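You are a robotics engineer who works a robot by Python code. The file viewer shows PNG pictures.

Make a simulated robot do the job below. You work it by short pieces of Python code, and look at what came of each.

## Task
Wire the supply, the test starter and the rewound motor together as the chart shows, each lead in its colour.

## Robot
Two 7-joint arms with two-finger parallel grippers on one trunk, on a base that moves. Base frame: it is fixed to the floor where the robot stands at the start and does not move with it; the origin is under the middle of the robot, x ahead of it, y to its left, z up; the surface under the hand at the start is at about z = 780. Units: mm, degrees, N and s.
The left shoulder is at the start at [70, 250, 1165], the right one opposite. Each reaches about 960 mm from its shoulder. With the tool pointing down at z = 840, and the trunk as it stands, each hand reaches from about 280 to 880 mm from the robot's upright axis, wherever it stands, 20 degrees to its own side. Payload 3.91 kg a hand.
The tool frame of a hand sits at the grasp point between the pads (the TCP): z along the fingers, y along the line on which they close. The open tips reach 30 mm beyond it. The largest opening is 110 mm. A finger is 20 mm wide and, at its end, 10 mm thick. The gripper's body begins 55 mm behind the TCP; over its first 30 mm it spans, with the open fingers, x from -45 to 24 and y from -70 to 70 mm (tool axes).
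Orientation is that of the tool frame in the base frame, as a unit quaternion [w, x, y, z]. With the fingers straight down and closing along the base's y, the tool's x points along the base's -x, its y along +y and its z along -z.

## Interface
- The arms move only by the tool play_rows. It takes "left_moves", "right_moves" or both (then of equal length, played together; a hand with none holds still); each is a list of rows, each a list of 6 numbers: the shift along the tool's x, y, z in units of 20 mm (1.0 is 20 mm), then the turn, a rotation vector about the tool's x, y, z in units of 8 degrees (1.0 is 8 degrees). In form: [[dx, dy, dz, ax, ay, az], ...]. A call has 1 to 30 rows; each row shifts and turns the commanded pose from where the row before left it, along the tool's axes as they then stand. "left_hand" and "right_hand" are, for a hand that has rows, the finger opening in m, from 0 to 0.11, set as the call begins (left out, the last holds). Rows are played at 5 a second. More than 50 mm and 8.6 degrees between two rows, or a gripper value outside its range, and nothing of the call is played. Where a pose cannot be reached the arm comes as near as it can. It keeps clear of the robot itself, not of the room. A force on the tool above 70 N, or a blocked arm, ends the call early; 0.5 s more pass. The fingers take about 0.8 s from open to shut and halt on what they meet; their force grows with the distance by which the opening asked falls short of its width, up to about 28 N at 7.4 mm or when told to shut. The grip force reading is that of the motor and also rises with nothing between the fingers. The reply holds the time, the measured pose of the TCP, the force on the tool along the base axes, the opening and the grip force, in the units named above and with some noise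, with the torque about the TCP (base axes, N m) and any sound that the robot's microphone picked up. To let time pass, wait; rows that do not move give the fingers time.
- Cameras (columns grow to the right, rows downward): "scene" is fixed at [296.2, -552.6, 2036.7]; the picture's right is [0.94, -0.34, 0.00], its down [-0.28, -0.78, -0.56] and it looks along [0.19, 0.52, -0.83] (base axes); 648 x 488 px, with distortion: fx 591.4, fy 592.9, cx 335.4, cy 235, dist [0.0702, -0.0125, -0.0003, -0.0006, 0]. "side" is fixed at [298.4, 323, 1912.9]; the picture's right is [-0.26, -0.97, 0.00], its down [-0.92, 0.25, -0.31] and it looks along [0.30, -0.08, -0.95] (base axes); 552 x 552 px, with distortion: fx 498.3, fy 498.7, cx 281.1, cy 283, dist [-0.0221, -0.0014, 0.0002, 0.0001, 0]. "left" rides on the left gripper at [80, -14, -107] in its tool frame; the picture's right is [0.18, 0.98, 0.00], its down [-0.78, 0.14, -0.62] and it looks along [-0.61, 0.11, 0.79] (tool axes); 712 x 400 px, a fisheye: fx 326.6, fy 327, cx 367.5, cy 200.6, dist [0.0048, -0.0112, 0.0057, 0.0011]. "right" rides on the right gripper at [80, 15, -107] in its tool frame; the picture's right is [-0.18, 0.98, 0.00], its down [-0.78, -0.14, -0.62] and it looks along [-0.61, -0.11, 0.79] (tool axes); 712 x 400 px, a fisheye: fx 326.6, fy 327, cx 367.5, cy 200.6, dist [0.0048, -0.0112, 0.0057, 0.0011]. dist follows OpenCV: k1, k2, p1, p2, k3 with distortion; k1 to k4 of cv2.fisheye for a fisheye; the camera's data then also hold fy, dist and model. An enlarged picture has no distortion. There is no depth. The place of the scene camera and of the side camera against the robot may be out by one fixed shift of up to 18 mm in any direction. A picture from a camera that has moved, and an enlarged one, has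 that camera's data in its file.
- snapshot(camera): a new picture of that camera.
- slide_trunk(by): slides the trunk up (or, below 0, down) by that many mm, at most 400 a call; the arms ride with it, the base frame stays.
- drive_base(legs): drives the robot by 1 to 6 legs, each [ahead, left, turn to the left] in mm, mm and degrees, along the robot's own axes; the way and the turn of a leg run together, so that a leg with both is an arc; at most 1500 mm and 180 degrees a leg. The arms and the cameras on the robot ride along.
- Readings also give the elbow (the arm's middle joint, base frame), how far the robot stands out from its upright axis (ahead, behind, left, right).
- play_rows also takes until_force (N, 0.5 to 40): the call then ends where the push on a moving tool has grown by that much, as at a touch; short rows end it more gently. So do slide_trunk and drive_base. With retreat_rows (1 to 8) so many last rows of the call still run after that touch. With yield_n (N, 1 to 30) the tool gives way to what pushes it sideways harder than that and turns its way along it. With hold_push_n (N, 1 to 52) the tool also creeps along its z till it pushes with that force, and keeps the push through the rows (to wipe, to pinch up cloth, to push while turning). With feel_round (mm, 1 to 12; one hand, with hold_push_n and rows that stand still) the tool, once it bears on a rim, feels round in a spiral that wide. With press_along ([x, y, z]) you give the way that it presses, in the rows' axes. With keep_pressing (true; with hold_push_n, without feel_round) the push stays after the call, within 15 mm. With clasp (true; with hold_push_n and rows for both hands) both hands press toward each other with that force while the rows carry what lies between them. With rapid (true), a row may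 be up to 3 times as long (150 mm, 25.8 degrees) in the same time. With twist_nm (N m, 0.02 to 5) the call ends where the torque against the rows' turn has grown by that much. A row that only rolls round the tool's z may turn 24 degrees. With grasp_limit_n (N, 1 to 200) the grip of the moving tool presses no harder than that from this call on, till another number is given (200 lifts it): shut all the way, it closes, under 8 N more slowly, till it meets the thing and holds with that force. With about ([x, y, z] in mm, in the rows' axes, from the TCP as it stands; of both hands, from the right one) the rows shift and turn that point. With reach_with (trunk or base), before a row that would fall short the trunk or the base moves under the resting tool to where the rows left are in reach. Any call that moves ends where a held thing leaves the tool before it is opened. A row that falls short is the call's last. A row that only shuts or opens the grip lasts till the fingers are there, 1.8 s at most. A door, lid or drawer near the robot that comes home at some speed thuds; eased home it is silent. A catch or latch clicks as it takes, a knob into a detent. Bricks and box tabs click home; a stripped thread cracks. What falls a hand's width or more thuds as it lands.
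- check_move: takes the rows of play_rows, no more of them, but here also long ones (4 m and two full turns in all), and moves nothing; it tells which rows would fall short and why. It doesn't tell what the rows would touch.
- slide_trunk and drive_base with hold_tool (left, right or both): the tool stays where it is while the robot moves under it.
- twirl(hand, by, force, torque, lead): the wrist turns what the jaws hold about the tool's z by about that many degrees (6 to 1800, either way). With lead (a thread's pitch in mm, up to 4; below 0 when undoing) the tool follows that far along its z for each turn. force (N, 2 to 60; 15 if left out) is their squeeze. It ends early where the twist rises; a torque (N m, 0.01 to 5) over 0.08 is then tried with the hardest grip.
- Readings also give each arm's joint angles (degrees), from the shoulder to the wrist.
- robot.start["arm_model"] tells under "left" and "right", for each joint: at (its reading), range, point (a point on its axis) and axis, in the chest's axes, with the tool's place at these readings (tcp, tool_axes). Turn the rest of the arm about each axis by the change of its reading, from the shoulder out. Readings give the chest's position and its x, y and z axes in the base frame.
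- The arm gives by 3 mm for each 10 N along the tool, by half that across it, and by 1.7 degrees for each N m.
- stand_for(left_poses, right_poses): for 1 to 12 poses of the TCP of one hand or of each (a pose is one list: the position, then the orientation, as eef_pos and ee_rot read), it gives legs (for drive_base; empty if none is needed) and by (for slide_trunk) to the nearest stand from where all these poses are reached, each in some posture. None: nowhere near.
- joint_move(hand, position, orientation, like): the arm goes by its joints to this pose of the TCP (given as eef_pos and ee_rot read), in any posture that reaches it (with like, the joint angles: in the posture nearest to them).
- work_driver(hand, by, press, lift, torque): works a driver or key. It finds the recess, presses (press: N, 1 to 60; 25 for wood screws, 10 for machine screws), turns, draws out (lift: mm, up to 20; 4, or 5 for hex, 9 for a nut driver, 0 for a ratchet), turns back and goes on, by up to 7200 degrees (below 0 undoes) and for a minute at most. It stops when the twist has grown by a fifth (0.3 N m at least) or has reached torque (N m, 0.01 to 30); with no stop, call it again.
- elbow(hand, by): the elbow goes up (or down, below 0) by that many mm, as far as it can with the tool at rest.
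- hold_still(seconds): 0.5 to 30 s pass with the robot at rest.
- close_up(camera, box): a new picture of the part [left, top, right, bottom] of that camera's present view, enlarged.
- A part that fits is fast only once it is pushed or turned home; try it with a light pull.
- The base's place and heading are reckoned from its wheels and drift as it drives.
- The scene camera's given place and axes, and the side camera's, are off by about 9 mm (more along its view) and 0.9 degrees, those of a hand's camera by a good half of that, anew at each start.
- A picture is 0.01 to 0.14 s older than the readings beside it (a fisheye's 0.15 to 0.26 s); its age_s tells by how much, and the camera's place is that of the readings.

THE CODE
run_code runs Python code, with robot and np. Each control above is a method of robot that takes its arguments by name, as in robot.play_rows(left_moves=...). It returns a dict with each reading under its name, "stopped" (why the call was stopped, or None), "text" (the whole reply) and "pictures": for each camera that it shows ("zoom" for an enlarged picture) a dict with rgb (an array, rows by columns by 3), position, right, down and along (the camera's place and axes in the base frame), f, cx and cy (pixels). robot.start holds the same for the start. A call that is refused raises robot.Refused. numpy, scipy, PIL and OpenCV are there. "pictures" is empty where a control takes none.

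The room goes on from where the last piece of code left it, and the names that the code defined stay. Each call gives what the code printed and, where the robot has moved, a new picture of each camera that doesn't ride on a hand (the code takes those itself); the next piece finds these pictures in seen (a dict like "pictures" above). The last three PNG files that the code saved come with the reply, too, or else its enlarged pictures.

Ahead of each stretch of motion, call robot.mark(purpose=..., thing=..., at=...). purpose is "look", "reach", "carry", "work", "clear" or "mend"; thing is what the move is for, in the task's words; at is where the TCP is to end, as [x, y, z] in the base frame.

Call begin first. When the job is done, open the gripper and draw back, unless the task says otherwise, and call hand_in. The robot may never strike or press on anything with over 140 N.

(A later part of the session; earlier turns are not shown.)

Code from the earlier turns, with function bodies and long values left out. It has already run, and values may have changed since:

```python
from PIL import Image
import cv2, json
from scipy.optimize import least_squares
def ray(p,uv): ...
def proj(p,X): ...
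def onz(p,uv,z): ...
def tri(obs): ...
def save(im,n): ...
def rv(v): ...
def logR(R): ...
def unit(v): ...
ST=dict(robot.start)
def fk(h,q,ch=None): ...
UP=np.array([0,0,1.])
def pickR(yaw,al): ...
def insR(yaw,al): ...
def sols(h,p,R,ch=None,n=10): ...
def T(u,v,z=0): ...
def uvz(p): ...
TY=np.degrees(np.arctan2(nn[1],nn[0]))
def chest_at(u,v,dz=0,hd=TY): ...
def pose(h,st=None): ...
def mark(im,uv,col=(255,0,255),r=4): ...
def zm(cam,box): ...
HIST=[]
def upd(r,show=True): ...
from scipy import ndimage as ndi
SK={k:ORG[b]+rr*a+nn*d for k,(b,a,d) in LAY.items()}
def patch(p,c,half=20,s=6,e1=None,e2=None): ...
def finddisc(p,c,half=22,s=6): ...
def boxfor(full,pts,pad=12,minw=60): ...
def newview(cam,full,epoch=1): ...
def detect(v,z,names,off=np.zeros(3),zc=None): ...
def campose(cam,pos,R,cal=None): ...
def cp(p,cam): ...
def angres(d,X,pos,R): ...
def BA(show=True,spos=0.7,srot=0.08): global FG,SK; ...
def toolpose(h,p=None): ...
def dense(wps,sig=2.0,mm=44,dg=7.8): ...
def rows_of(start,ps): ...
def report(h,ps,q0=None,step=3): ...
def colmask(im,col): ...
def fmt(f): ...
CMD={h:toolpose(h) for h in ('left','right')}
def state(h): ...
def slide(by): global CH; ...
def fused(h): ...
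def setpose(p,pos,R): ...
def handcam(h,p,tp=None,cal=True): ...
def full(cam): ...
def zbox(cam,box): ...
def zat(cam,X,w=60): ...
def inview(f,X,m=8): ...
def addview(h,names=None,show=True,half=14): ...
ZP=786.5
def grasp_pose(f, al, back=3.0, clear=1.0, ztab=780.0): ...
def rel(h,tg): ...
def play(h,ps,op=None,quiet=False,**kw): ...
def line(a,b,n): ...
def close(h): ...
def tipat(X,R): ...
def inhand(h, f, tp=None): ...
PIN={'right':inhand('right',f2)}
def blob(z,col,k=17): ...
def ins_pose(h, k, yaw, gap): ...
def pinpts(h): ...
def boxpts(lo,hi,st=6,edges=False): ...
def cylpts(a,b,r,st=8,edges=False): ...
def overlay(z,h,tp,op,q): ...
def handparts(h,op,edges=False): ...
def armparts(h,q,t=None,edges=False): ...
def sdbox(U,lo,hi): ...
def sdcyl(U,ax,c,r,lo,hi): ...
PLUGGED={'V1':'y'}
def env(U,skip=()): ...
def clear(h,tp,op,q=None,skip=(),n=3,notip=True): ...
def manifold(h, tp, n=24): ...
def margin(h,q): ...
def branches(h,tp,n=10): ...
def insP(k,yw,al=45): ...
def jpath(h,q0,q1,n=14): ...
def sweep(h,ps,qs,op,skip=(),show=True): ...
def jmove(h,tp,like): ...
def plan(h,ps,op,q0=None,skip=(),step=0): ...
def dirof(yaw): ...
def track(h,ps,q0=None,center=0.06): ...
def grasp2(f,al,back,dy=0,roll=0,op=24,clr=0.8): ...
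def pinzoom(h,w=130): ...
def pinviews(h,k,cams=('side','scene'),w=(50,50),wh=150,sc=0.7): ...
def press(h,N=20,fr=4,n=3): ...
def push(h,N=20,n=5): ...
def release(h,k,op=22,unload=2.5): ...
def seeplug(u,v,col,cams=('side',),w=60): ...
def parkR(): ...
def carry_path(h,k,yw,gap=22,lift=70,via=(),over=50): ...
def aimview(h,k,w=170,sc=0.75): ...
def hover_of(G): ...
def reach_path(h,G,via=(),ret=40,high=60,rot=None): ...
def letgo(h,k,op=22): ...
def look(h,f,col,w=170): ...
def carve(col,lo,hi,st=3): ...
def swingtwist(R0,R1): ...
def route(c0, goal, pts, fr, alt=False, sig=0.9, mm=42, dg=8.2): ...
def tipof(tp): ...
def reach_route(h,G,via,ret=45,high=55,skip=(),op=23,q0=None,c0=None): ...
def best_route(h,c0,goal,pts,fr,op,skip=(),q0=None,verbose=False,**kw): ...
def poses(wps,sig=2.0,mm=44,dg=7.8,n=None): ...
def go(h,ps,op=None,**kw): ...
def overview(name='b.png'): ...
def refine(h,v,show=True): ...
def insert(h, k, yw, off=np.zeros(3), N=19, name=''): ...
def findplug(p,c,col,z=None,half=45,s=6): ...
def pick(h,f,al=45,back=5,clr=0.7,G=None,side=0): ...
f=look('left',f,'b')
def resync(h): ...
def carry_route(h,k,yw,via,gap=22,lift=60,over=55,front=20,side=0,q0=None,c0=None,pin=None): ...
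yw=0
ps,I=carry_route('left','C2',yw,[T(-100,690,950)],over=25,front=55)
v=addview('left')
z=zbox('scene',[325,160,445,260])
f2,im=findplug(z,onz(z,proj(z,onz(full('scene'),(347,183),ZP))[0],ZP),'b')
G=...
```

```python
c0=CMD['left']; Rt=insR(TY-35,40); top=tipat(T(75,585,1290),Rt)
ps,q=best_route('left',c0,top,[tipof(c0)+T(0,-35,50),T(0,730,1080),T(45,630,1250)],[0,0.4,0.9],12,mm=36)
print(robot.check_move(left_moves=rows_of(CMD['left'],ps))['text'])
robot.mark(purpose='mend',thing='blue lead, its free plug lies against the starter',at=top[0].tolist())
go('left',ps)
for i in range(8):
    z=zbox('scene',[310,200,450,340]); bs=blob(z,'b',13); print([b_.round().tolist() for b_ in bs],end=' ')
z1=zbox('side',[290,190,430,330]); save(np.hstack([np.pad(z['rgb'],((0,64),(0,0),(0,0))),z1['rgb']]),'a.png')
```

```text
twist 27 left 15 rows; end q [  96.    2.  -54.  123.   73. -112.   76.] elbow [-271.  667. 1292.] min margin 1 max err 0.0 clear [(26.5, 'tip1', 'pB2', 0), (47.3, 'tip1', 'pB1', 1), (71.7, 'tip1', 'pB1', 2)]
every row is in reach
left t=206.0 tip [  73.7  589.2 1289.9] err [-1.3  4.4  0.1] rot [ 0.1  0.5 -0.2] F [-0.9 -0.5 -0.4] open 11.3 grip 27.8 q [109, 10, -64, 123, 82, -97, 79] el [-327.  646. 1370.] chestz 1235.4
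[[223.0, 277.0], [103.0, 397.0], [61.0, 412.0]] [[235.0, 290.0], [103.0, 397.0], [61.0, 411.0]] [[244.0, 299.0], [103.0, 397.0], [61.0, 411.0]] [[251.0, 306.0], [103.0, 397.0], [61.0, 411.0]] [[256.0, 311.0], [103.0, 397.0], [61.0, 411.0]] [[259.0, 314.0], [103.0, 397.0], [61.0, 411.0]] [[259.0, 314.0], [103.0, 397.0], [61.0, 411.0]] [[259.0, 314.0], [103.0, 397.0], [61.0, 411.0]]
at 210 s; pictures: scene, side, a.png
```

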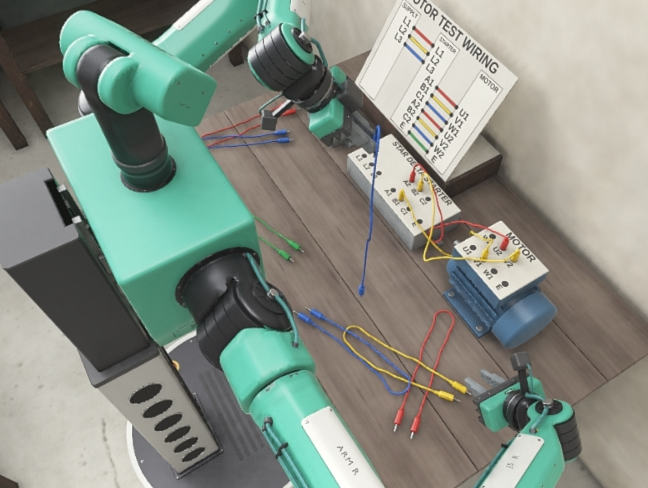

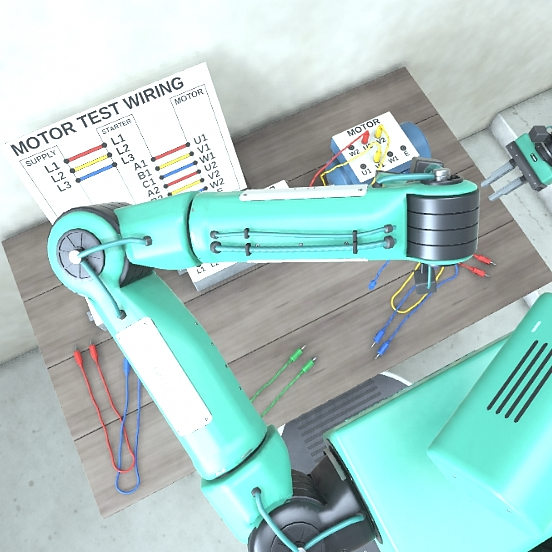

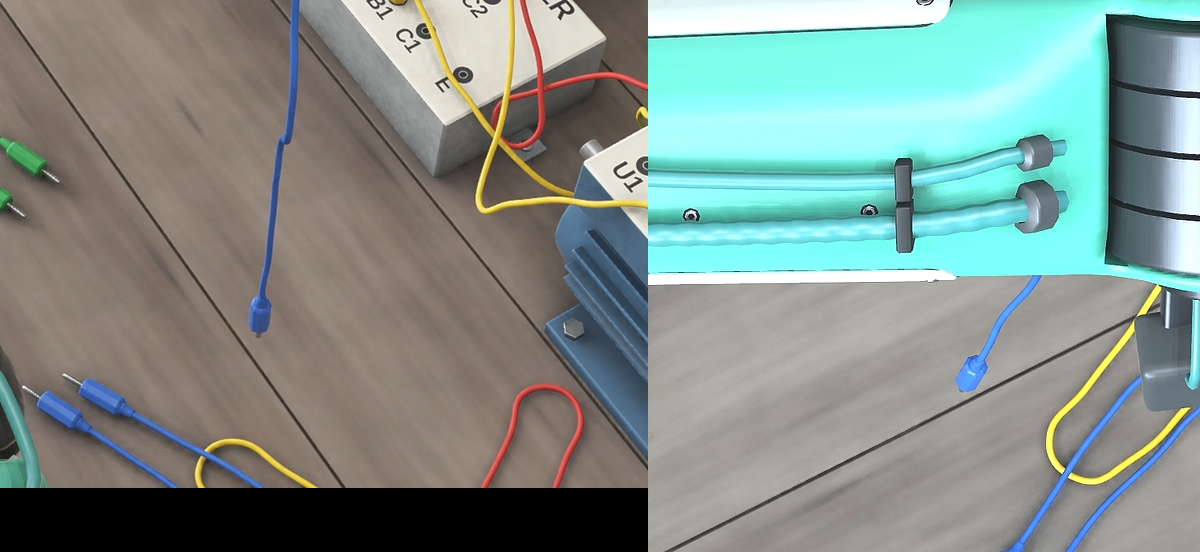

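```python
X,e=tri([(z,(259,314)),(z1,(323,373))]); print(uvz(X),e)
resync('left'); c0=CMD['left']; yw=0; Hv=ins_pose('left','C2',TY+yw,22); I=ins_pose('left','C2',TY+yw,-16)
ps,q=best_route('left',c0,Hv,[T(105,575,1235),T(80,620,1150),T(20,720,1020),tipof(Hv)+T(5,-55,25)],[0,0.2,0.7,1.0],12,mm=24)
robot.mark(purpose='carry',thing='blue lead, first plug to starter C2',at=I[0].tolist())
go('left',ps)
v=addview('left'); refine('left',v); z,b,z2=aimview('left','C2',sc=0.6)
```

```text
[ 93.7 567.9 847.4] [0.4, 0.4]
twist -27 left 24 rows; end q [  82.   18. -106.  100.   37.  -75.   97.] elbow [-381.  653. 1178.] min margin 17 max err 0.0 clear [(16.5, 'tip1', 'pB2', 23), (22.3, 'tip1', 'pB2', 22), (31.1, 'tip1', 'pB1', 21)]
left t=214.7 tip [-30.  840.2 898.5] err [ 0.3 -3.5 -3.8] rot [0.  0.6 0.4] F [-0.  -0.2  0.1] open 11.3 grip 27.4 q [79, 18, -103, 101, 35, -76, 96] el [-387.  647. 1160.] chestz 1240.7
left {'L1': [-2.0, 0.1], 'L2': [-1.5, 0.2], 'L3': [-1.0, 0.1], 'A1': [-0.5, 0.0], 'C1': [-0.1, 0.1], 'C2': [-0.2, 0.3]}
refined by [-0.11, 0.32, -0.43] [-0.14, -0.04, -0.13] rms 0.02 pin moved [0.07, 0.33, -0.42]
pin px [[351.6, 391.4], [339.4, 493.3]] socket ([0.03, -0.0, -0.0], np.float64(14.12))
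at 215 s; pictures: scene, side, a.png
```

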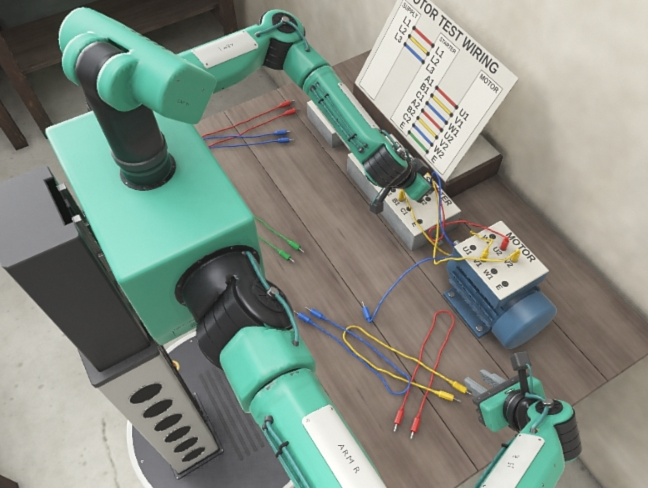

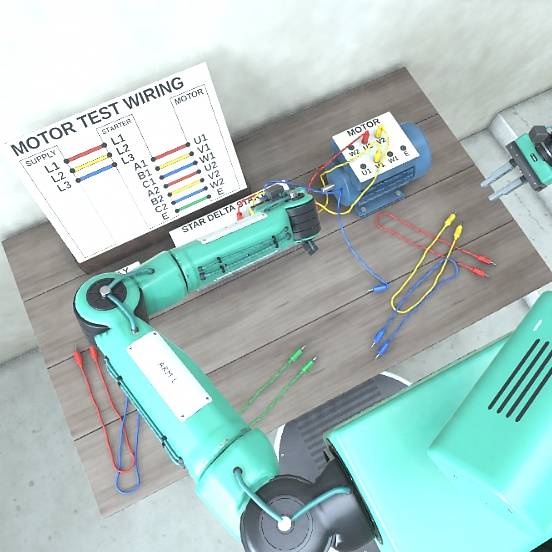

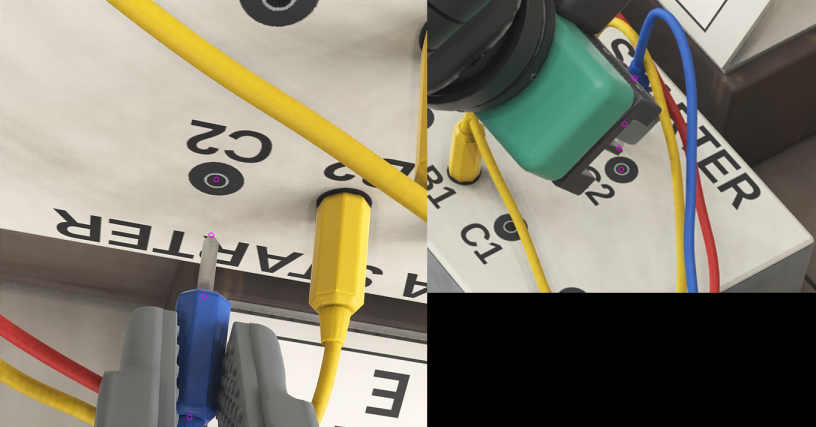

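```python
r,d=insert('left','C2',yw,name='blue')
z,b,z2=aimview('left','C2',sc=0.5)
PLUGGED['C2']='b'
f=seeplug(115,560,'b',('side','scene'))
G=grasp_pose(f,40,back=4); resync('right')
VERB=True
H=hover_of(G); psR,q=best_route('right',CMD['right'],H,[tipof(H)+T(60,0,70)],[0.9],23); qg=track('right',line(H,G,2),q)[-1][0]; print(qg.round(),clear('right',G,24,qg))
for yw_ in (0,15): carry_route('right','W2',yw_,[T(130,660,1000)],q0=qg,c0=G,pin=inhand('right',f,G),over=60,front=30)
VERB=False
```

```text
stopped in row 12  heard snap pin-socket [  0.5  -0.8 -16.5]
left t=218.4 tip [-29.5 843.7 863. ] err [ 0.8 -4.1 -0.6] rot [0.1 0.1 0.1] F [ 0.7 -0.9  0.8] open 11.3 grip 28.2 q [76, 18, -105, 98, 32, -74, 97] el [-380.  645. 1141.] chestz 1239.0
pin px [[362.0, 279.9], [349.3, 387.0]] socket None
side uvz [124.7 564.5 786.5] yaw 87.1 w 13.3 l 32.2
scene uvz [123.9 564.5 786.5] yaw 87.1 w 13.0 l 32.9
   option 7 10 [  33.   70.  -79.  127. -108.   21.  -31.] err 0.0 lowest elbow 1108 margin 13
twist 7 right 10 rows; end q [  33.   70.  -79.  127. -108.   21.  -31.] elbow [ 591.  353. 1108.] min margin 13 max err 0.0 clear [(68.7, 'dbox', 'table', 9), (80.1, 'dbox', 'table', 8), (102.9, 'dbox', 'table', 7)]
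[  31.   67.  -80.  123. -110.   20.  -31.] [(39.0, 'dbox', 'table'), (44.9, 'rail', 'table'), (56.1, 'body', 'table')]
   option -123 20 [  77.   49.  -84.  117. -137.   76. -108.] err 0.0 lowest elbow 1092 margin 3
   option 237 30 [  25.    0.    4.  117. -163.  101.  171.] err 63.8 lowest elbow 882 margin 1
twist -123 right 20 rows; end q [  77.   49.  -84.  117. -137.   76. -108.] elbow [ 513.  535. 1174.] min margin 3 max err 0.0 clear [(15.9, 'tip-1', 'pU2', 19), (26.4, 'tip-1', 'pU2', 18), (49.5, 'tip-1', 'pV1', 17)]
  seated [  74.   49.  -86.  116. -141.   73. -106.] [(4.6, 'fin-1', 'pU2'), (7.0, 'tip-1', 'pU2'), (9.9, 'fin-1', 'pV1')]
  last tips [[-24, -104, 79], [-18, -85, 87], [-11, -66, 96], [-5, -47, 104], [0, -24, 93], [0, -9, 65], [0, -2, 51]]
   option -136 21 [  75.   54.  -81.  117. -131.   65. -126.] err 0.0 lowest elbow 1092 margin 4
   option 224 30 [  27.    3.   -0.  116. -163.  103.  171.] err 16.1 lowest elbow 889 margin 1
twist -136 right 21 rows; end q [  75.   54.  -81.  117. -131.   65. -126.] elbow [ 534.  510. 1172.] min margin 4 max err 0.0 clear [(12.9, 'tip-1', 'pU2', 20), (23.1, 'tip-1', 'pU2', 19), (50.5, 'tip-1', 'pV1', 18)]
  seated [  71.   54.  -83.  115. -135.   61. -125.] [(0.8, 'fin-1', 'pU2'), (5.7, 'tip-1', 'pU2'), (12.4, 'fin-1', 'pV1')]
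  last tips [[-23, -100, 81], [-16, -82, 89], [-10, -64, 97], [-4, -46, 104], [0, -24, 93], [1, -9, 65], [1, -2, 51]]
at 218 s; pictures: scene, side, a.png
```

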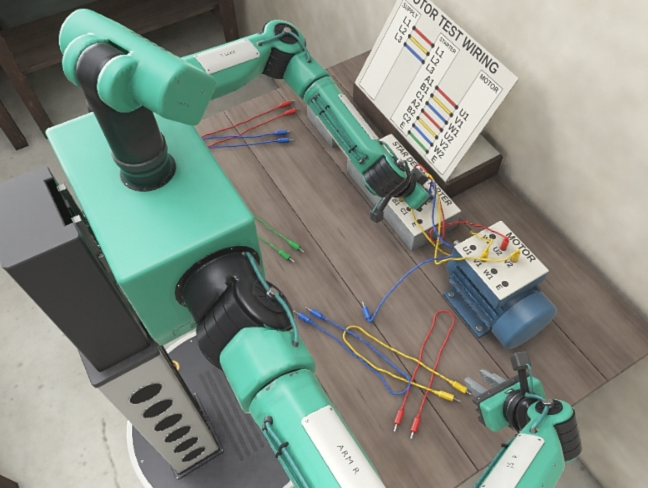

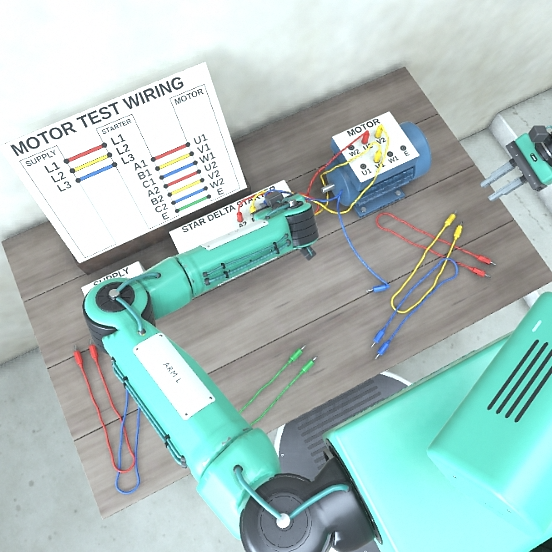

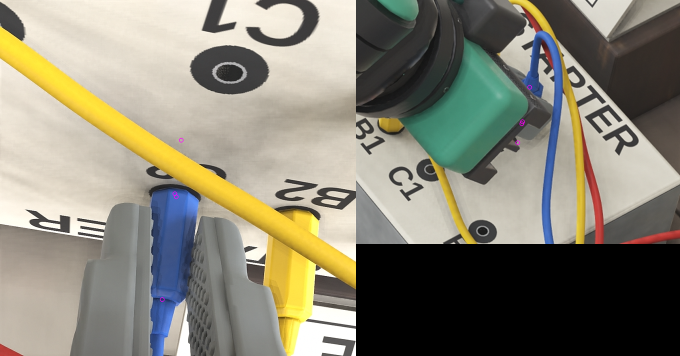

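```python
def stretch(c0,ps,n):
    if len(ps)==n: return ps
    L=[c0]+ps; out=[]
    for t in np.linspace(0,len(ps),n+1)[1:]:
        i=min(int(t),len(ps)-1); s=t-i; out.append((L[i][0]+(L[i+1][0]-L[i][0])*s,L[i][1]@rv(logR(L[i][1].T@L[i+1][1])*s)))
    out[-1]=ps[-1]; return out
def go2(psL,psR,opL=None,opR=None):
    n=max(len(psL),len(psR)); P={'left':stretch(CMD['left'],psL,n),'right':stretch(CMD['right'],psR,n)}; a={h+'_moves':rows_of(CMD[h],P[h]) for h in P}
    ck=robot.check_move(**a)['text']
    if not ck.startswith('every'): raise RuntimeError(ck)
    rows=np.vstack(list(a.values()))
    if np.linalg.norm(rows[:,:3],axis=1).max()*20>49.9 or np.linalg.norm(rows[:,3:],axis=1).max()*8>8.58: a['rapid']=True
    if opL is not None: a['left_hand']=opL/1000
    if opR is not None: a['right_hand']=opR/1000
    r=upd(robot.play_rows(**a),False)
    if r['stopped'] or r.get('heard'): print('STOP',r['stopped'],r.get('heard'))
    for h in P: CMD[h]=P[h][-1]; print(state(h))
fb=f; Gb=G
fG=seeplug(-125,517,'g',('side',)); GG=grasp_pose(fG,40,back=4); resync('left')
VERB=True
psL,qg=reach_route('left',GG,[T(-50,730,1000),T(-100,610,970)],skip=('C2',))
carry_route('left','E',-10,[T(-50,650,960)],q0=qg,c0=GG,pin=inhand('left',fG,GG))
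VERB=False
Image.new('RGB',(8,8)).save('a.png')
```

```text
side uvz [-123.   516.9  786.5] yaw -59.3 w 13.0 l 29.7
   option -126 20 [  1.  59. -52. 135.  44. -35. 166.] err 16.2 lowest elbow 1016 margin 1
   option 234 30 [  78.   54. -140.  134.  -27.  -25. -100.] err 16.3 lowest elbow 1146 margin 1
twist -126 left 20 rows; end q [  1.  59. -52. 135.  44. -35. 166.] elbow [-613.  290. 1016.] min margin 1 max err 16.2 clear [(7.4, 'tip1', 'pB2', 0), (15.1, 'tip1', 'pB1', 1), (23.3, 'tip1', 'pB1', 2)]
  at grasp [ -0.  55. -52. 130.  44. -34. 163.] [(39.0, 'dbox', 'table'), (44.9, 'rail', 'table')]
   option 134 20 [ 64.  18. -87. 107.  25. -84.  80.] err 0.0 lowest elbow 955 margin 3
   option -226 30 [  7. -22. -20. 110. 163.  81. 171.] err 599.1 lowest elbow 848 margin 1
twist 134 left 20 rows; end q [ 64.  18. -87. 107.  25. -84.  80.] elbow [-381.  618. 1065.] min margin 3 max err 0.0 clear [(44.6, 'tip-1', 'sta', 19), (55.7, 'dbox', 'table', 0), (59.8, 'tip1', 'sta', 18)]
  seated [ 61.  18. -89. 104.  22. -81.  81.] [(20.4, 'fin-1', 'sta'), (20.4, 'fin1', 'sta'), (44.8, 'fin1', 'pB1')]
  last tips [[-32, -80, 108], [-24, -66, 107], [-16, -51, 107], [-8, -37, 106], [-1, -21, 96], [0, -8, 66], [0, -2, 51]]
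at 218 s; pictures: a.png
```

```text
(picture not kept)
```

```python
def reach_route(h,G,via,ret=45,high=55,skip=(),op=23,q0=None,c0=None,alt=None):
    c0=c0 or CMD[h]; H=hover_of(G); n=len(via)
    pts=[tipof(c0)-c0[1][:,2]*ret]+list(via)+[tipof(H)+UP*high-G[1][:,2]*15]; fr=[0]+[(i+1)/(n+1)*0.97 for i in range(n)]+[0.97]
    if alt is None: ps,q=best_route(h,c0,H,pts,fr,op,skip,q0)
    else: ps,tw=route(c0,H,pts,fr,alt); print('twist',round(tw),end=' '); q=plan(h,ps,op,q0,skip)
    qg=track(h,line(H,G,2),q)[-1][0]; print('  at grasp',qg.round(),clear(h,G,24,qg,n=2)); return ps,qg
psL,qg=reach_route('left',GG,[T(-45,740,975),T(-85,640,925)],high=35,skip=('C2',),alt=False)
print(robot.check_move(left_moves=rows_of(CMD['left'],psL))['text'])
letgo('left','C2',20)
robot.mark(purpose='reach',thing='blue lead, second plug (right hand); green lead (left hand)',at=Gb[0].tolist())
go2(psL,psR,opR=22)
f=look('right',fb,'b'); overview()
```

```text
twist -126 left 20 rows; end q [  4.  60. -55. 135.  43. -33. 168.] elbow [-616.  298. 1022.] min margin 1 max err 0.0 clear [(7.1, 'tip1', 'pB2', 0), (14.9, 'tip1', 'pB1', 1), (17.5, 'tip1', 'pB1', 2)]
  at grasp [  2.  56. -55. 130.  43. -33. 165.] [(39.0, 'dbox', 'table'), (44.9, 'rail', 'table')]
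every row is in reach
left t=218.9 tip [-30.9 843.8 862.5] err [-1.1 -0.6 -1.2] rot [0.2 0.6 0. ] F [-0.1 -0.1  0.6] open 20.5 grip 0.1 q [77, 18, -105, 97, 32, -74, 96] el [-379.  643. 1143.] chestz 1237.9 None
left t=223.9 tip [-129.9  515.7  821.5] err [-0.4  1.2  3.2] rot [ 0.2  0.5 -0.1] F [-0.5  0.2 -0.8] open 20.5 grip 0.0 q [-10, 52, -38, 134, 50, -42, 155] el [-585.  243.  982.] chestz 1239.3
right t=223.9 tip [130.8 559.9 816.9] err [-0.4 -2.8 -1.5] rot [0.  0.  0.1] F [-0.3 -0.3  0.6] open 22.3 grip 0.1 q [31, 70, -78, 127, -108, 21, -32] el [ 593.  350. 1105.] chestz 1239.3
right uvz [122.6 564.4 786.5] yaw 86.3 w 12.4 l 29.9
at 224 s; pictures: scene, side, a.png, b.png
```

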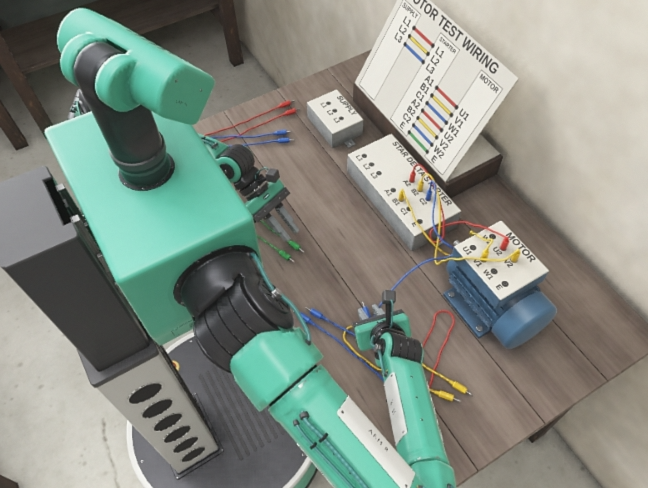

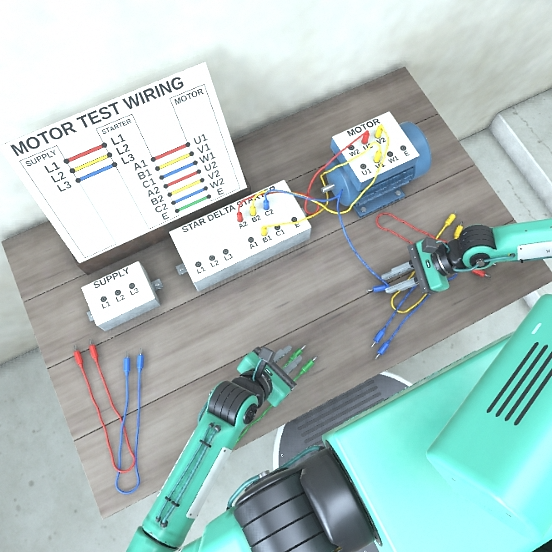

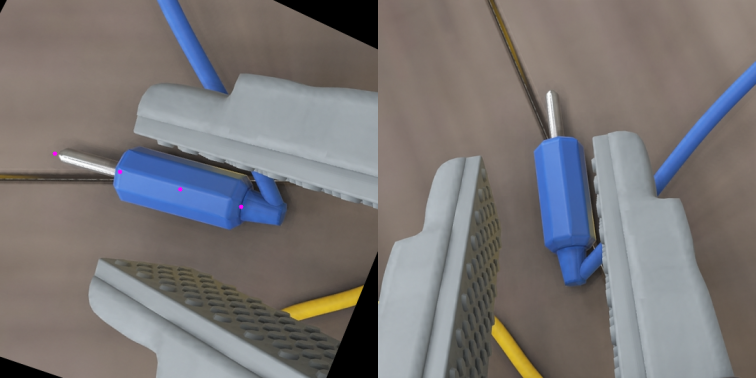

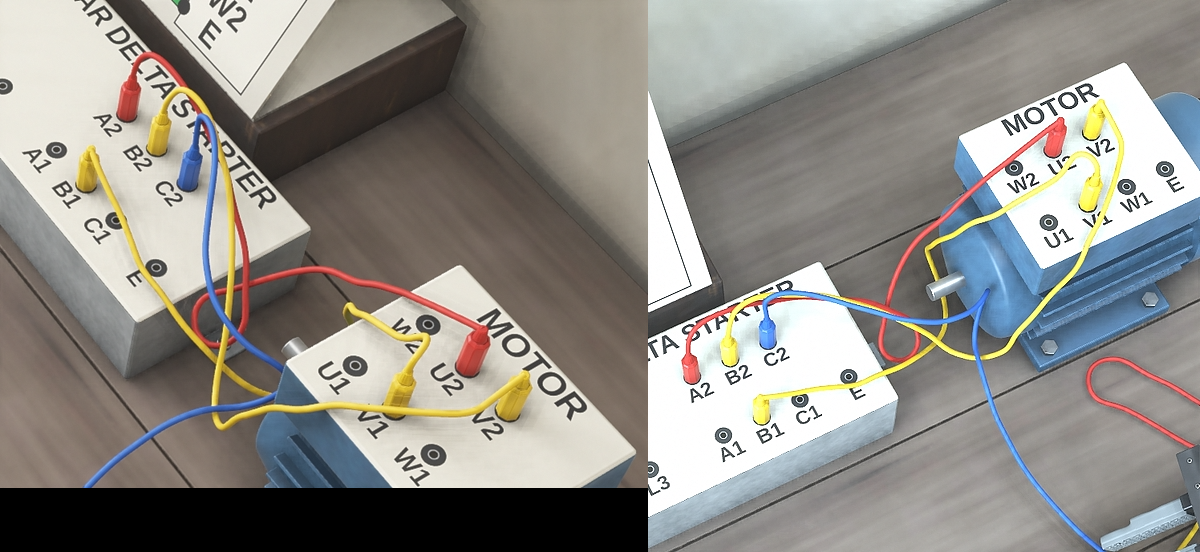

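```python
zp=pick('right',f,al=43,back=3,clr=0.8)
yw=0; ps,I=carry_route('right','W2',yw,[T(130,660,1000)],over=55,front=25)
robot.mark(purpose='carry',thing='blue lead, second plug to motor W2',at=I[0].tolist())
go('right',ps)
v=addview('right'); refine('right',v); z,b,z2=aimview('right','W2')
```

```text
Fz 4.3 corner 782.6 pin [16.1  0.  52.1]
right t=225.6 tip [119.3 565.7 789.5] err [-0.5 -1.3 -1.1] rot [-0.1  0.1  0.2] F [-0.3  0.3  2.3] open 11.7 grip 28.7 q [30, 65, -78, 124, -119, 24, -22] el [ 577.  363. 1078.] chestz 1239.3
[[344.8, 273.6], [365.2, 432.3], [405.4, 745.0]]
twist -124 right 20 rows; end q [  76.   50.  -84.  119. -142.   75. -106.] elbow [ 516.  531. 1170.] min margin 2 max err 0.0 clear [(15.6, 'tip-1', 'pU2', 19), (25.6, 'tip-1', 'pU2', 18), (47.9, 'tip-1', 'pV1', 17)]
  seated [  73.   50.  -87.  117. -146.   72. -104.] [(5.2, 'fin-1', 'pU2'), (6.4, 'fin-1', 'pV1'), (7.0, 'tip-1', 'pU2')]
  last tips [[-25, -104, 75], [-19, -85, 82], [-12, -65, 90], [-6, -46, 97], [-1, -25, 92], [0, -10, 64], [0, -3, 49]]
right t=230.1 tip [ 179.7  837.5 1001.3] err [-0.9 -0.8 -2.3] rot [-0.2 -0.1  0.1] F [-0.6 -1.2  0.4] open 11.7 grip 27.7 q [74, 50, -84, 119, -143, 75, -106] el [ 515.  528. 1165.] chestz 1241.6
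right {'U1': [0.4, 0.5], 'W1': [0.1, 0.4], 'mE': [-0.1, 0.4]}
refined by [-0.46, -0.68, 0.22] [-0.06, 0.04, -0.01] rms 0.01 pin moved [-0.41, -0.72, 0.2]
pin px [[370.7, 401.3], [385.3, 515.1]] socket None
at 230 s; pictures: scene, side, p.png, a.png
```

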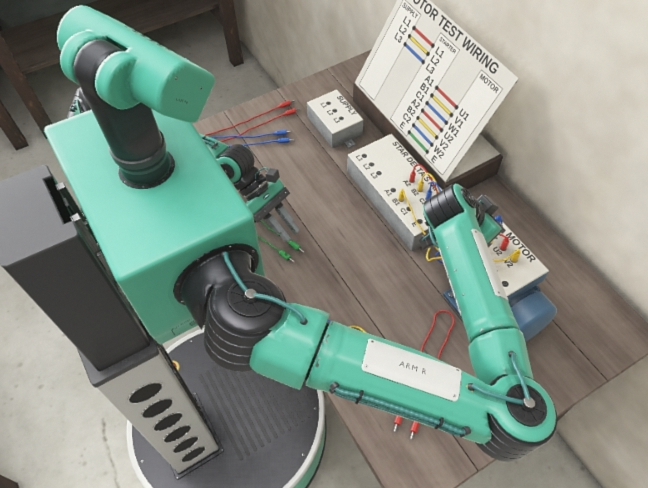

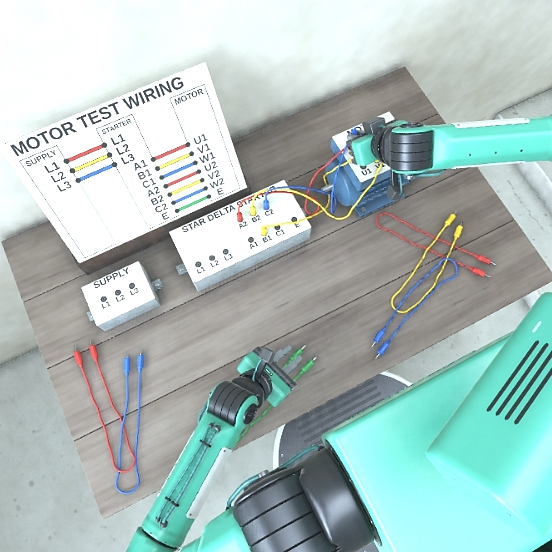

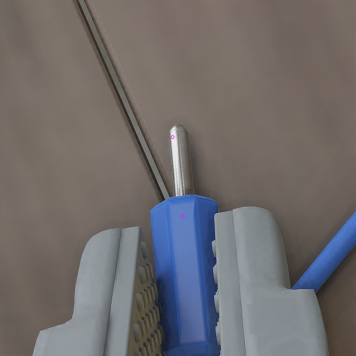

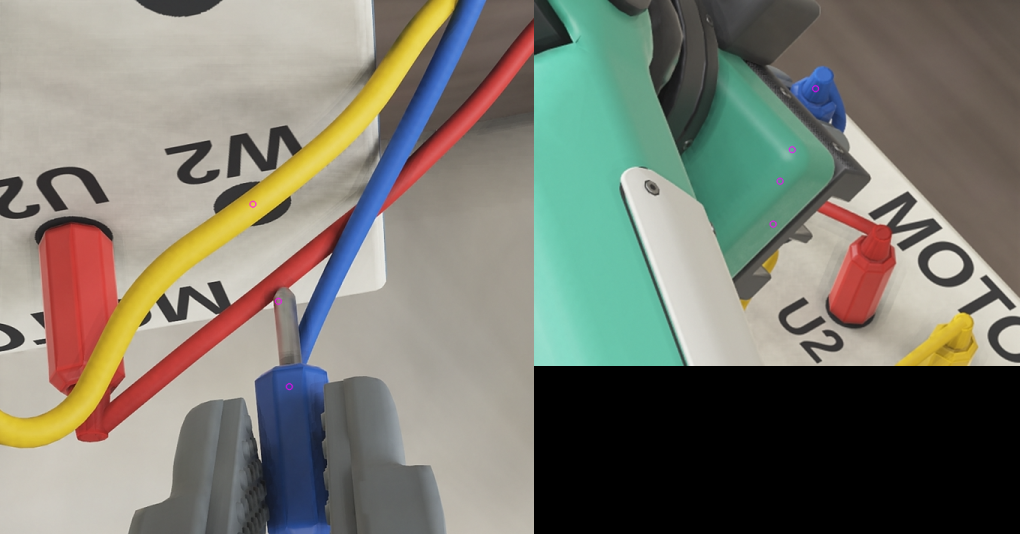

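```python
from scipy.spatial import ConvexHull
def bodypts(tip,d,ey,D=13.0):
    ex=unit(np.cross(ey,d)); ey=np.cross(d,ex); th=np.radians(22.5+45*np.arange(8)); out=[]
    for s,r in ((16,D/2-1.0),(17.2,D/2),(44.3,D/2),(46,D/2-1.6)):
        out.append(tip-d*s+(np.outer(np.cos(th),ex)+np.outer(np.sin(th),ey))*r/np.cos(np.pi/8))
    return np.vstack(out)
def fitplug(h,col,tip_obs=None,D=13.0):
    t,R,_=fused(h); P0,d0=PIN[h]; n0=np.cross([0,1,0],d0); X=pinpts(h); z=zat(h,X[0]*0.2+X[1]*0.6+X[2]*0.2,110)
    m=colmask(z['rgb'],col); m=cv2.morphologyEx(ndi.binary_fill_holes(m).astype(np.uint8),cv2.MORPH_OPEN,cv2.getStructuringElement(cv2.MORPH_ELLIPSE,(21,21)))
    cs,_=cv2.findContours(m,cv2.RETR_EXTERNAL,cv2.CHAIN_APPROX_NONE); E=np.vstack([c[:,0] for c in cs]).astype(float)
    def model(x):
        d=unit(d0+np.array([0,1,0])*np.radians(x[3])+n0*np.radians(x[4])); c=P0-d0*26+d0*x[0]+n0*x[1]+np.array([0,x[2],0]); return c+d*26,d
    def sd(x,E):
        tip,d=model(x); uv=proj(z,bodypts(tip,d,np.array([0,1.,0]),D)@R.T+t); H=ConvexHull(uv); return (E@H.equations[:,:2].T+H.equations[:,2]).max(1)+0.5
    a=proj(z,X); ax=unit(a[0]-a[1]); s=(E-a[1])@ax; ppm=np.linalg.norm(a[0]-a[1])/16; lat=np.abs((E-a[1])@[ax[1],-ax[0]])
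    x=np.zeros(5); keep=(s>-8*ppm)&(s<6*ppm)&(lat>2.8*ppm)&(lat<9.5*ppm)
    for thr in (30,8,3):
        Ek=E[keep&(np.abs(sd(x,E))<thr)]
        def f(x):
            r=[sd(x,Ek)/0.8*np.sqrt(25/len(Ek)),x/[2,1.5,0.5,1.2,2.5]]
            if tip_obs is not None: r.append((proj(tip_obs[0],model(x)[0]@R.T+t)[0]-tip_obs[1])/[1.0,3.0])
            return np.concatenate(r)
        x=least_squares(f,x,loss='soft_l1').x
    tip,d=model(x); im=z['rgb'].copy(); uv=proj(z,bodypts(tip,d,np.array([0,1.,0]),D)@R.T+t); cv2.polylines(im,[np.round(uv[ConvexHull(uv).vertices]*16).astype(np.int32)],True,(255,0,255),1,cv2.LINE_AA,4); mark(im,proj(z,[tip@R.T+t]),r=3)
    print('along, depth, side, yaw, tilt',x.round(2).tolist(),'n',len(Ek),'rms',round(float(sd(x,Ek).std()),2)); return (tip,d),im
pin,im=fitplug('right','b',(z,np.array([284,287])/0.75)); save(im[100:600,100:600],'a.png')
U=carve('r',(150,800,950),(215,880,1010),2)
for u0 in range(160,210,10):
    s=U[(U[:,0]>=u0)&(U[:,0]<u0+10)]
    if len(s): print(u0,len(s),s.min(0)[1:],s.max(0)[1:])
```

```text
along, depth, side, yaw, tilt [11.26, -22.47, -2.31, 0.61, -10.53] n 220 rms 1.01
at 230 s; pictures: a.png
```

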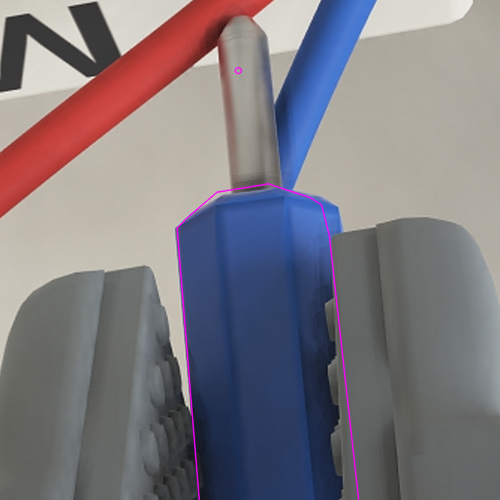

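```python
def fitplug(h,col,tip_obs=None,D=13.0):
    t,R,_=fused(h); P0,d0=PIN[h]; n0=np.cross([0,1,0],d0); X=pinpts(h); z=zat(h,X[0]*0.2+X[1]*0.6+X[2]*0.2,110)
    m=colmask(z['rgb'],col); m=cv2.morphologyEx(ndi.binary_fill_holes(m).astype(np.uint8),cv2.MORPH_OPEN,cv2.getStructuringElement(cv2.MORPH_ELLIPSE,(9,9)))
    cs,_=cv2.findContours(m,cv2.RETR_EXTERNAL,cv2.CHAIN_APPROX_NONE); E=np.vstack([c[:,0] for c in cs]).astype(float)
    sg=1 if h=='right' else -1; o=ST[h+'_opening']/2; F=proj(z,(boxpts([-10,o-0.8,-10],[10.3,o+10,30.5],30)*[1,sg,1])@R.T+t); HF=ConvexHull(F)
    free=(E@HF.equations[:,:2].T+HF.equations[:,2]).max(1)>2
    def model(x):
        d=unit(d0+np.array([0,1,0])*np.radians(x[3])+n0*np.radians(x[4])); c=P0-d0*32+d0*x[0]+n0*x[1]+np.array([0,x[2],0]); return c+d*32,d
    def sd(x,E):
        tip,d=model(x); uv=proj(z,bodypts(tip,d,np.array([0,1.,0]),D)@R.T+t); H=ConvexHull(uv); return (E@H.equations[:,:2].T+H.equations[:,2]).max(1)+0.5
    a=proj(z,X); ax=unit(a[0]-a[1]); s=(E-a[1])@ax; ppm=np.linalg.norm(a[0]-a[1])/16; lat=np.abs((E-a[1])@[ax[1],-ax[0]])
    x=np.zeros(5); keep=free&(s>-22*ppm)&(s<6*ppm)&(lat>4.2*ppm)&(lat<9.5*ppm)
    for thr in (35,10,3):
        Ek=E[keep&(np.abs(sd(x,E))<thr)]; sk=(Ek-a[1])@ax; w=np.where(sk>-5*ppm,0.5,0.2)
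        def f(x):
            r=[sd(x,Ek)*w,x/[2,1.2,0.5,1.2,2.0]]
            if tip_obs is not None: r.append((proj(tip_obs[0],model(x)[0]@R.T+t)[0]-tip_obs[1])/[1.0,3.0])
            return np.concatenate(r)
        x=least_squares(f,x,loss='soft_l1').x
    tip,d=model(x); im=z['rgb'].copy(); uv=proj(z,bodypts(tip,d,np.array([0,1.,0]),D)@R.T+t); cv2.polylines(im,[np.round(uv[ConvexHull(uv).vertices]*16).astype(np.int32)],True,(255,0,255),1,cv2.LINE_AA,4); mark(im,proj(z,[tip@R.T+t]),r=3)
    print('along, depth, side, yaw, tilt',x.round(2).tolist(),'n',len(Ek),'rms',round(float(sd(x,Ek).std()),2)); return (tip,d),im
pin,im=fitplug('right','b',(z,np.array([284,287])/0.75)); save(im[100:600,100:600],'a.png')
```

```text
along, depth, side, yaw, tilt [4.25, -6.65, -0.29, 1.58, 0.85] n 233 rms 0.83
at 230 s; pictures: a.png
```

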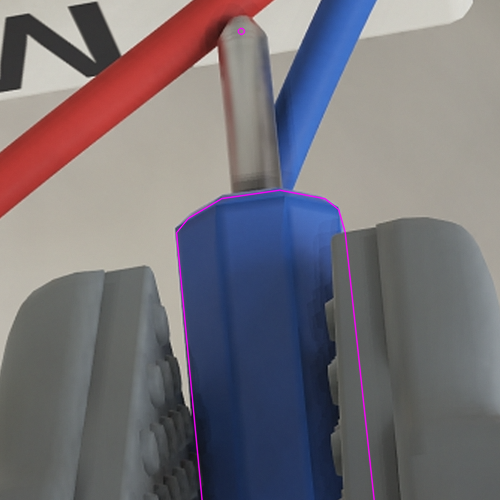

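```python
def settip(h,z,uv):
    t,R,_=fused(h); P0,d0=PIN[h]; n0=np.cross([0,1,0],d0); o=R.T@(z['position']-t); dr=R.T@ray(z,uv)[0]
    P=o+dr*((P0-o)@n0)/(dr@n0); P=P-d0*0.3; s=(P-P0)@d0; c=P0+d0*(s-34); PIN[h]=(P,unit(P-c)); print('tip along %.1f side %.1f'%(s,P[1]-P0[1]))
settip('right',z,np.array([284,287])/0.75)
r,d=insert('right','W2',yw,name='blue')
z,b,z2=aimview('right','W2',sc=0.6)
```

```text
tip along 2.1 side 1.4
stopped in row 12  heard None pin-socket [ -1.3  -0.  -14. ]
right t=233.3 tip [180.6 837.3 970.2] err [-3.6 -2.1  0.8] rot [ 0.2 -0.5  0.2] F [-0.5  0.1  2.5] open 11.6 grip 28.5 q [71, 50, -85, 118, -147, 72, -105] el [ 516.  522. 1153.] chestz 1241.4
pin px [[352.3, 272.5], [362.6, 391.5]] socket None
at 233 s; pictures: scene, side, a.png
```

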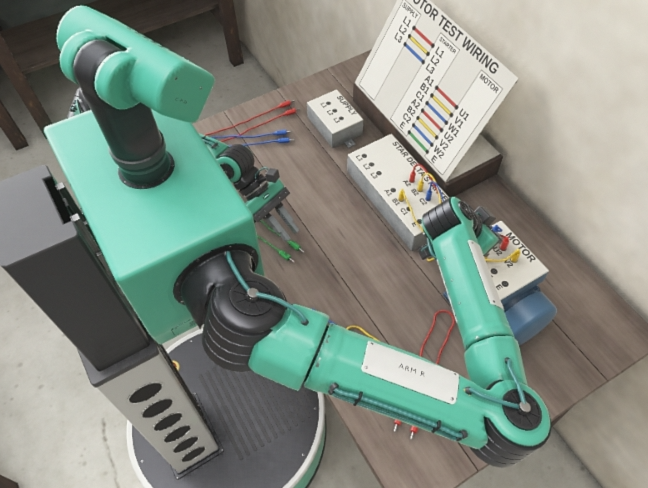

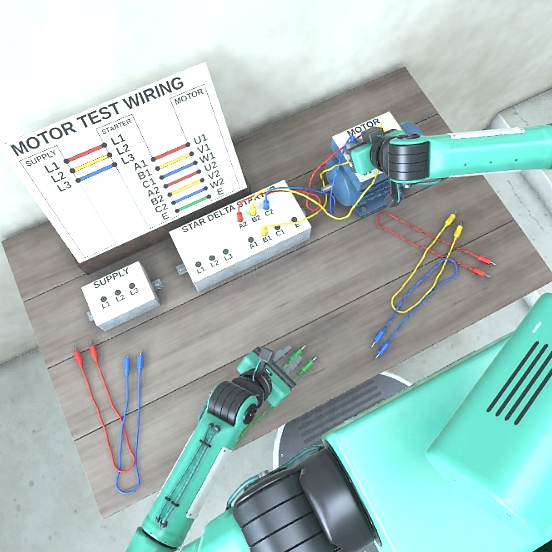

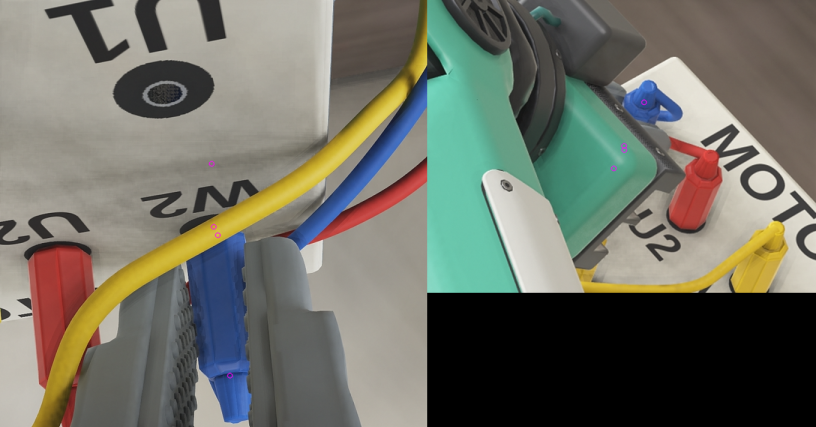

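```python
a=zat('right',SK['W2']+T(-6,0,3),90); b_=zat('side',SK['W2']+UP*10,45); c=zat('left',SK['W2']+UP*10,50) if inview(full('left'),SK['W2']) else None
save(np.hstack([a['rgb'],np.pad(b_['rgb'],((0,160),(0,0),(0,0)))]+([c['rgb']] if c else [])),'a.png')
print(HIST[-1]['right_ft_torque'],HIST[-1]['text'][-300:])
```

```text
[-0.01, 0.01, 0.01] 0.0, 615.0]
chest position: [189.1, 71.9, 1241.4]
chest axes: [[0.978, 0.2085, -0.0021], [-0.2085, 0.978, -0.0003], [0.002, 0.0008, 1.0]]
stopped in row 12 (right hand): the force on the tool changed by as much as was asked; the commanded pose now lies on the row's line, as far along as the tool got
at 233 s; pictures: a.png
```

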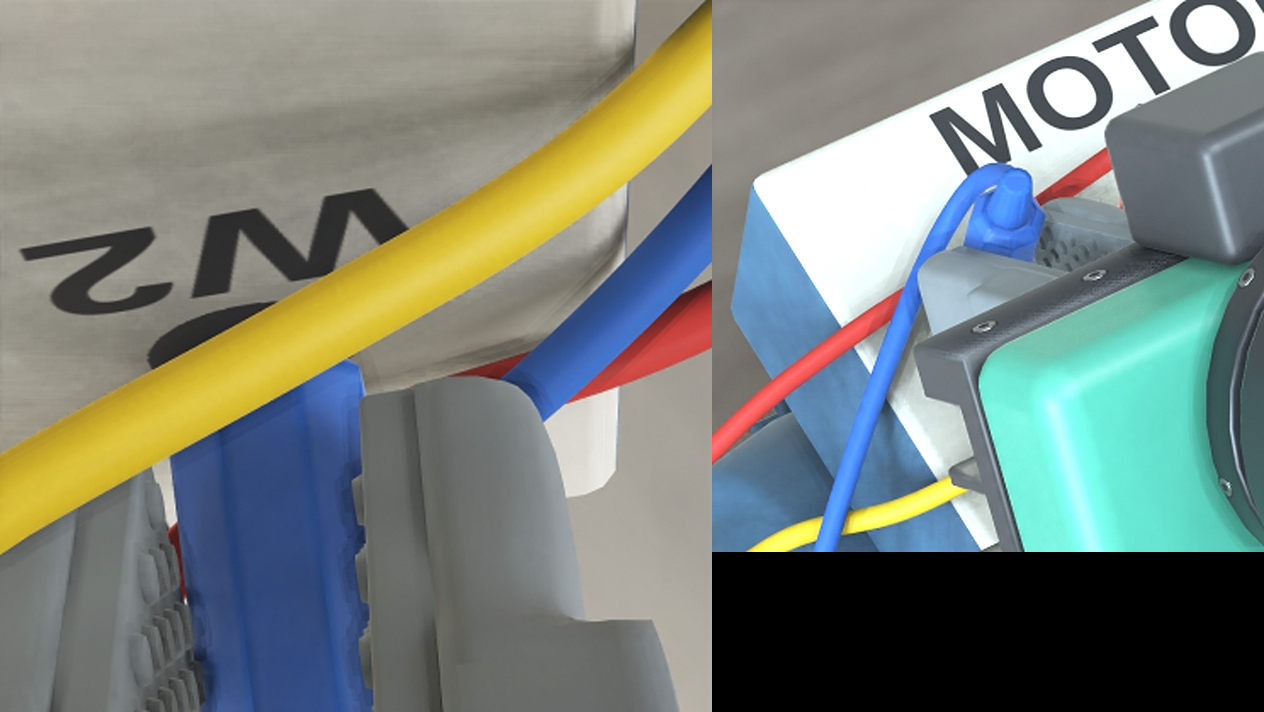

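```python
def shove(h,k,N=26):
    p,R=CMD[h]; ps=[(p-UP*d,R) for d in (3,6,8.5,11,13,15,17,19,21)]
    r=upd(robot.play_rows(**{h+'_moves':rows_of(CMD[h],ps)},until_force=N),False); t,_,_=fused(h)
    CMD[h]=(np.r_[p[:2],t[2]-0.4],R) if r['stopped'] else ps[-1]
    print((r['stopped'] or 'NO STOP')[:18],'heard',r.get('heard'),'pin-socket',uvz(pinpts(h)[0]-SK[k])); print(state(h)); return r
r=shove('right','W2')
a=zat('right',SK['W2']+T(-6,0,3),90); save(cv2.resize(a['rgb'],None,fx=0.7,fy=0.7,interpolation=cv2.INTER_AREA),'a.png')
```

```text
stopped in row 9 ( heard snap pin-socket [ -1.    1.6 -21.8]
right t=236.1 tip [181.8 838.  961.1] err [-2.4 -1.8 -0.3] rot [ 0.4 -1.5  0.3] F [-1.4 -0.4  0.9] open 11.6 grip 28.4 q [70, 50, -85, 118, -150, 71, -104] el [ 516.  524. 1144.] chestz 1241.2
at 236 s; pictures: scene, side, a.png
```

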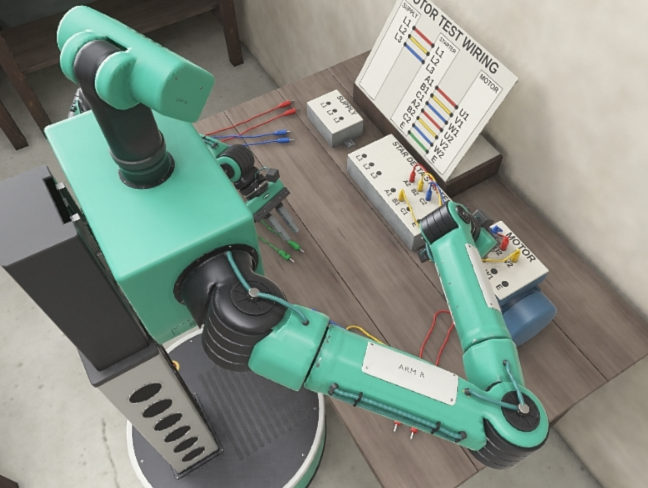

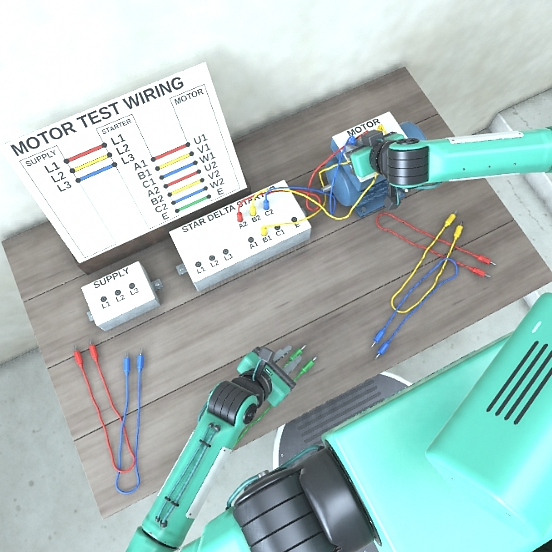

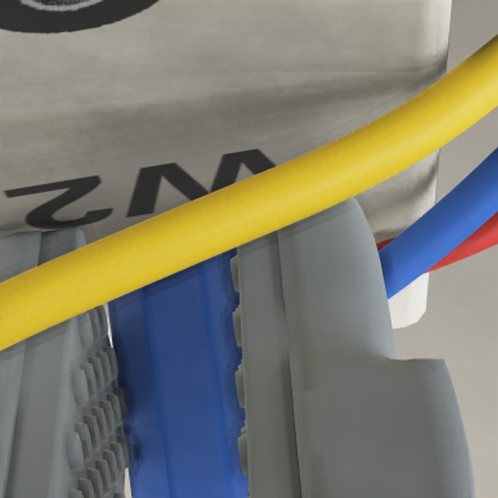

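```python
PLUGGED['W2']='b'
fBc=seeplug(55,465,'b',('side',)); GB=grasp_pose(fBc,40,back=4); resync('right')
psR,qg=reach_route('right',GB,[T(170,720,1030),T(130,620,920)],high=30,skip=('W2',),alt=False)
print(robot.check_move(right_moves=rows_of(CMD['right'],psR))['text'])
letgo('right','W2',20)
robot.mark(purpose='reach',thing='blue lead at the front right, first plug',at=GB[0].tolist())
go('right',psR)
f=look('left',fG,'g'); overview()
```

```text
side uvz [ 63.4 466.1 786.5] yaw 128.3 w 13.4 l 30.0
twist 84 right 17 rows; end q [ 40.  58. -85. 125. -86.  47. -70.] elbow [ 552.  414. 1064.] min margin 13 max err 0.0 clear [(2.5, 'fin-1', 'pV1', 0), (5.8, 'fin-1', 'pV1', 1), (12.8, 'tip-1', 'pV1', 2)]
  at grasp [ 38.  56. -86. 122. -87.  45. -71.] [(39.0, 'dbox', 'table'), (44.9, 'rail', 'table')]
every row is in reach
right t=236.7 tip [181.9 837.7 962.4] err [-0.1 -1.5  0.8] rot [ 0.2 -1.3  0.2] F [ 0.1 -0.1  1.5] open 20.0 grip 0.0 q [70, 50, -85, 118, -150, 71, -104] el [ 515.  523. 1146.] chestz 1241.6 None
right t=240.7 tip [ 71.4 470.8 807.9] err [  2.    1.2 -10.3] rot [ 0.5 -1.6  0.3] F [ 0.3 -0.1  1.2] open 20.5 grip 0.0 q [39, 58, -85, 124, -87, 46, -72] el [ 553.  412. 1060.] chestz 1240.7
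left uvz [-121.4  515.9  786.5] yaw -59.6 w 13.0 l 30.4
at 241 s; pictures: scene, side, a.png, b.png
```

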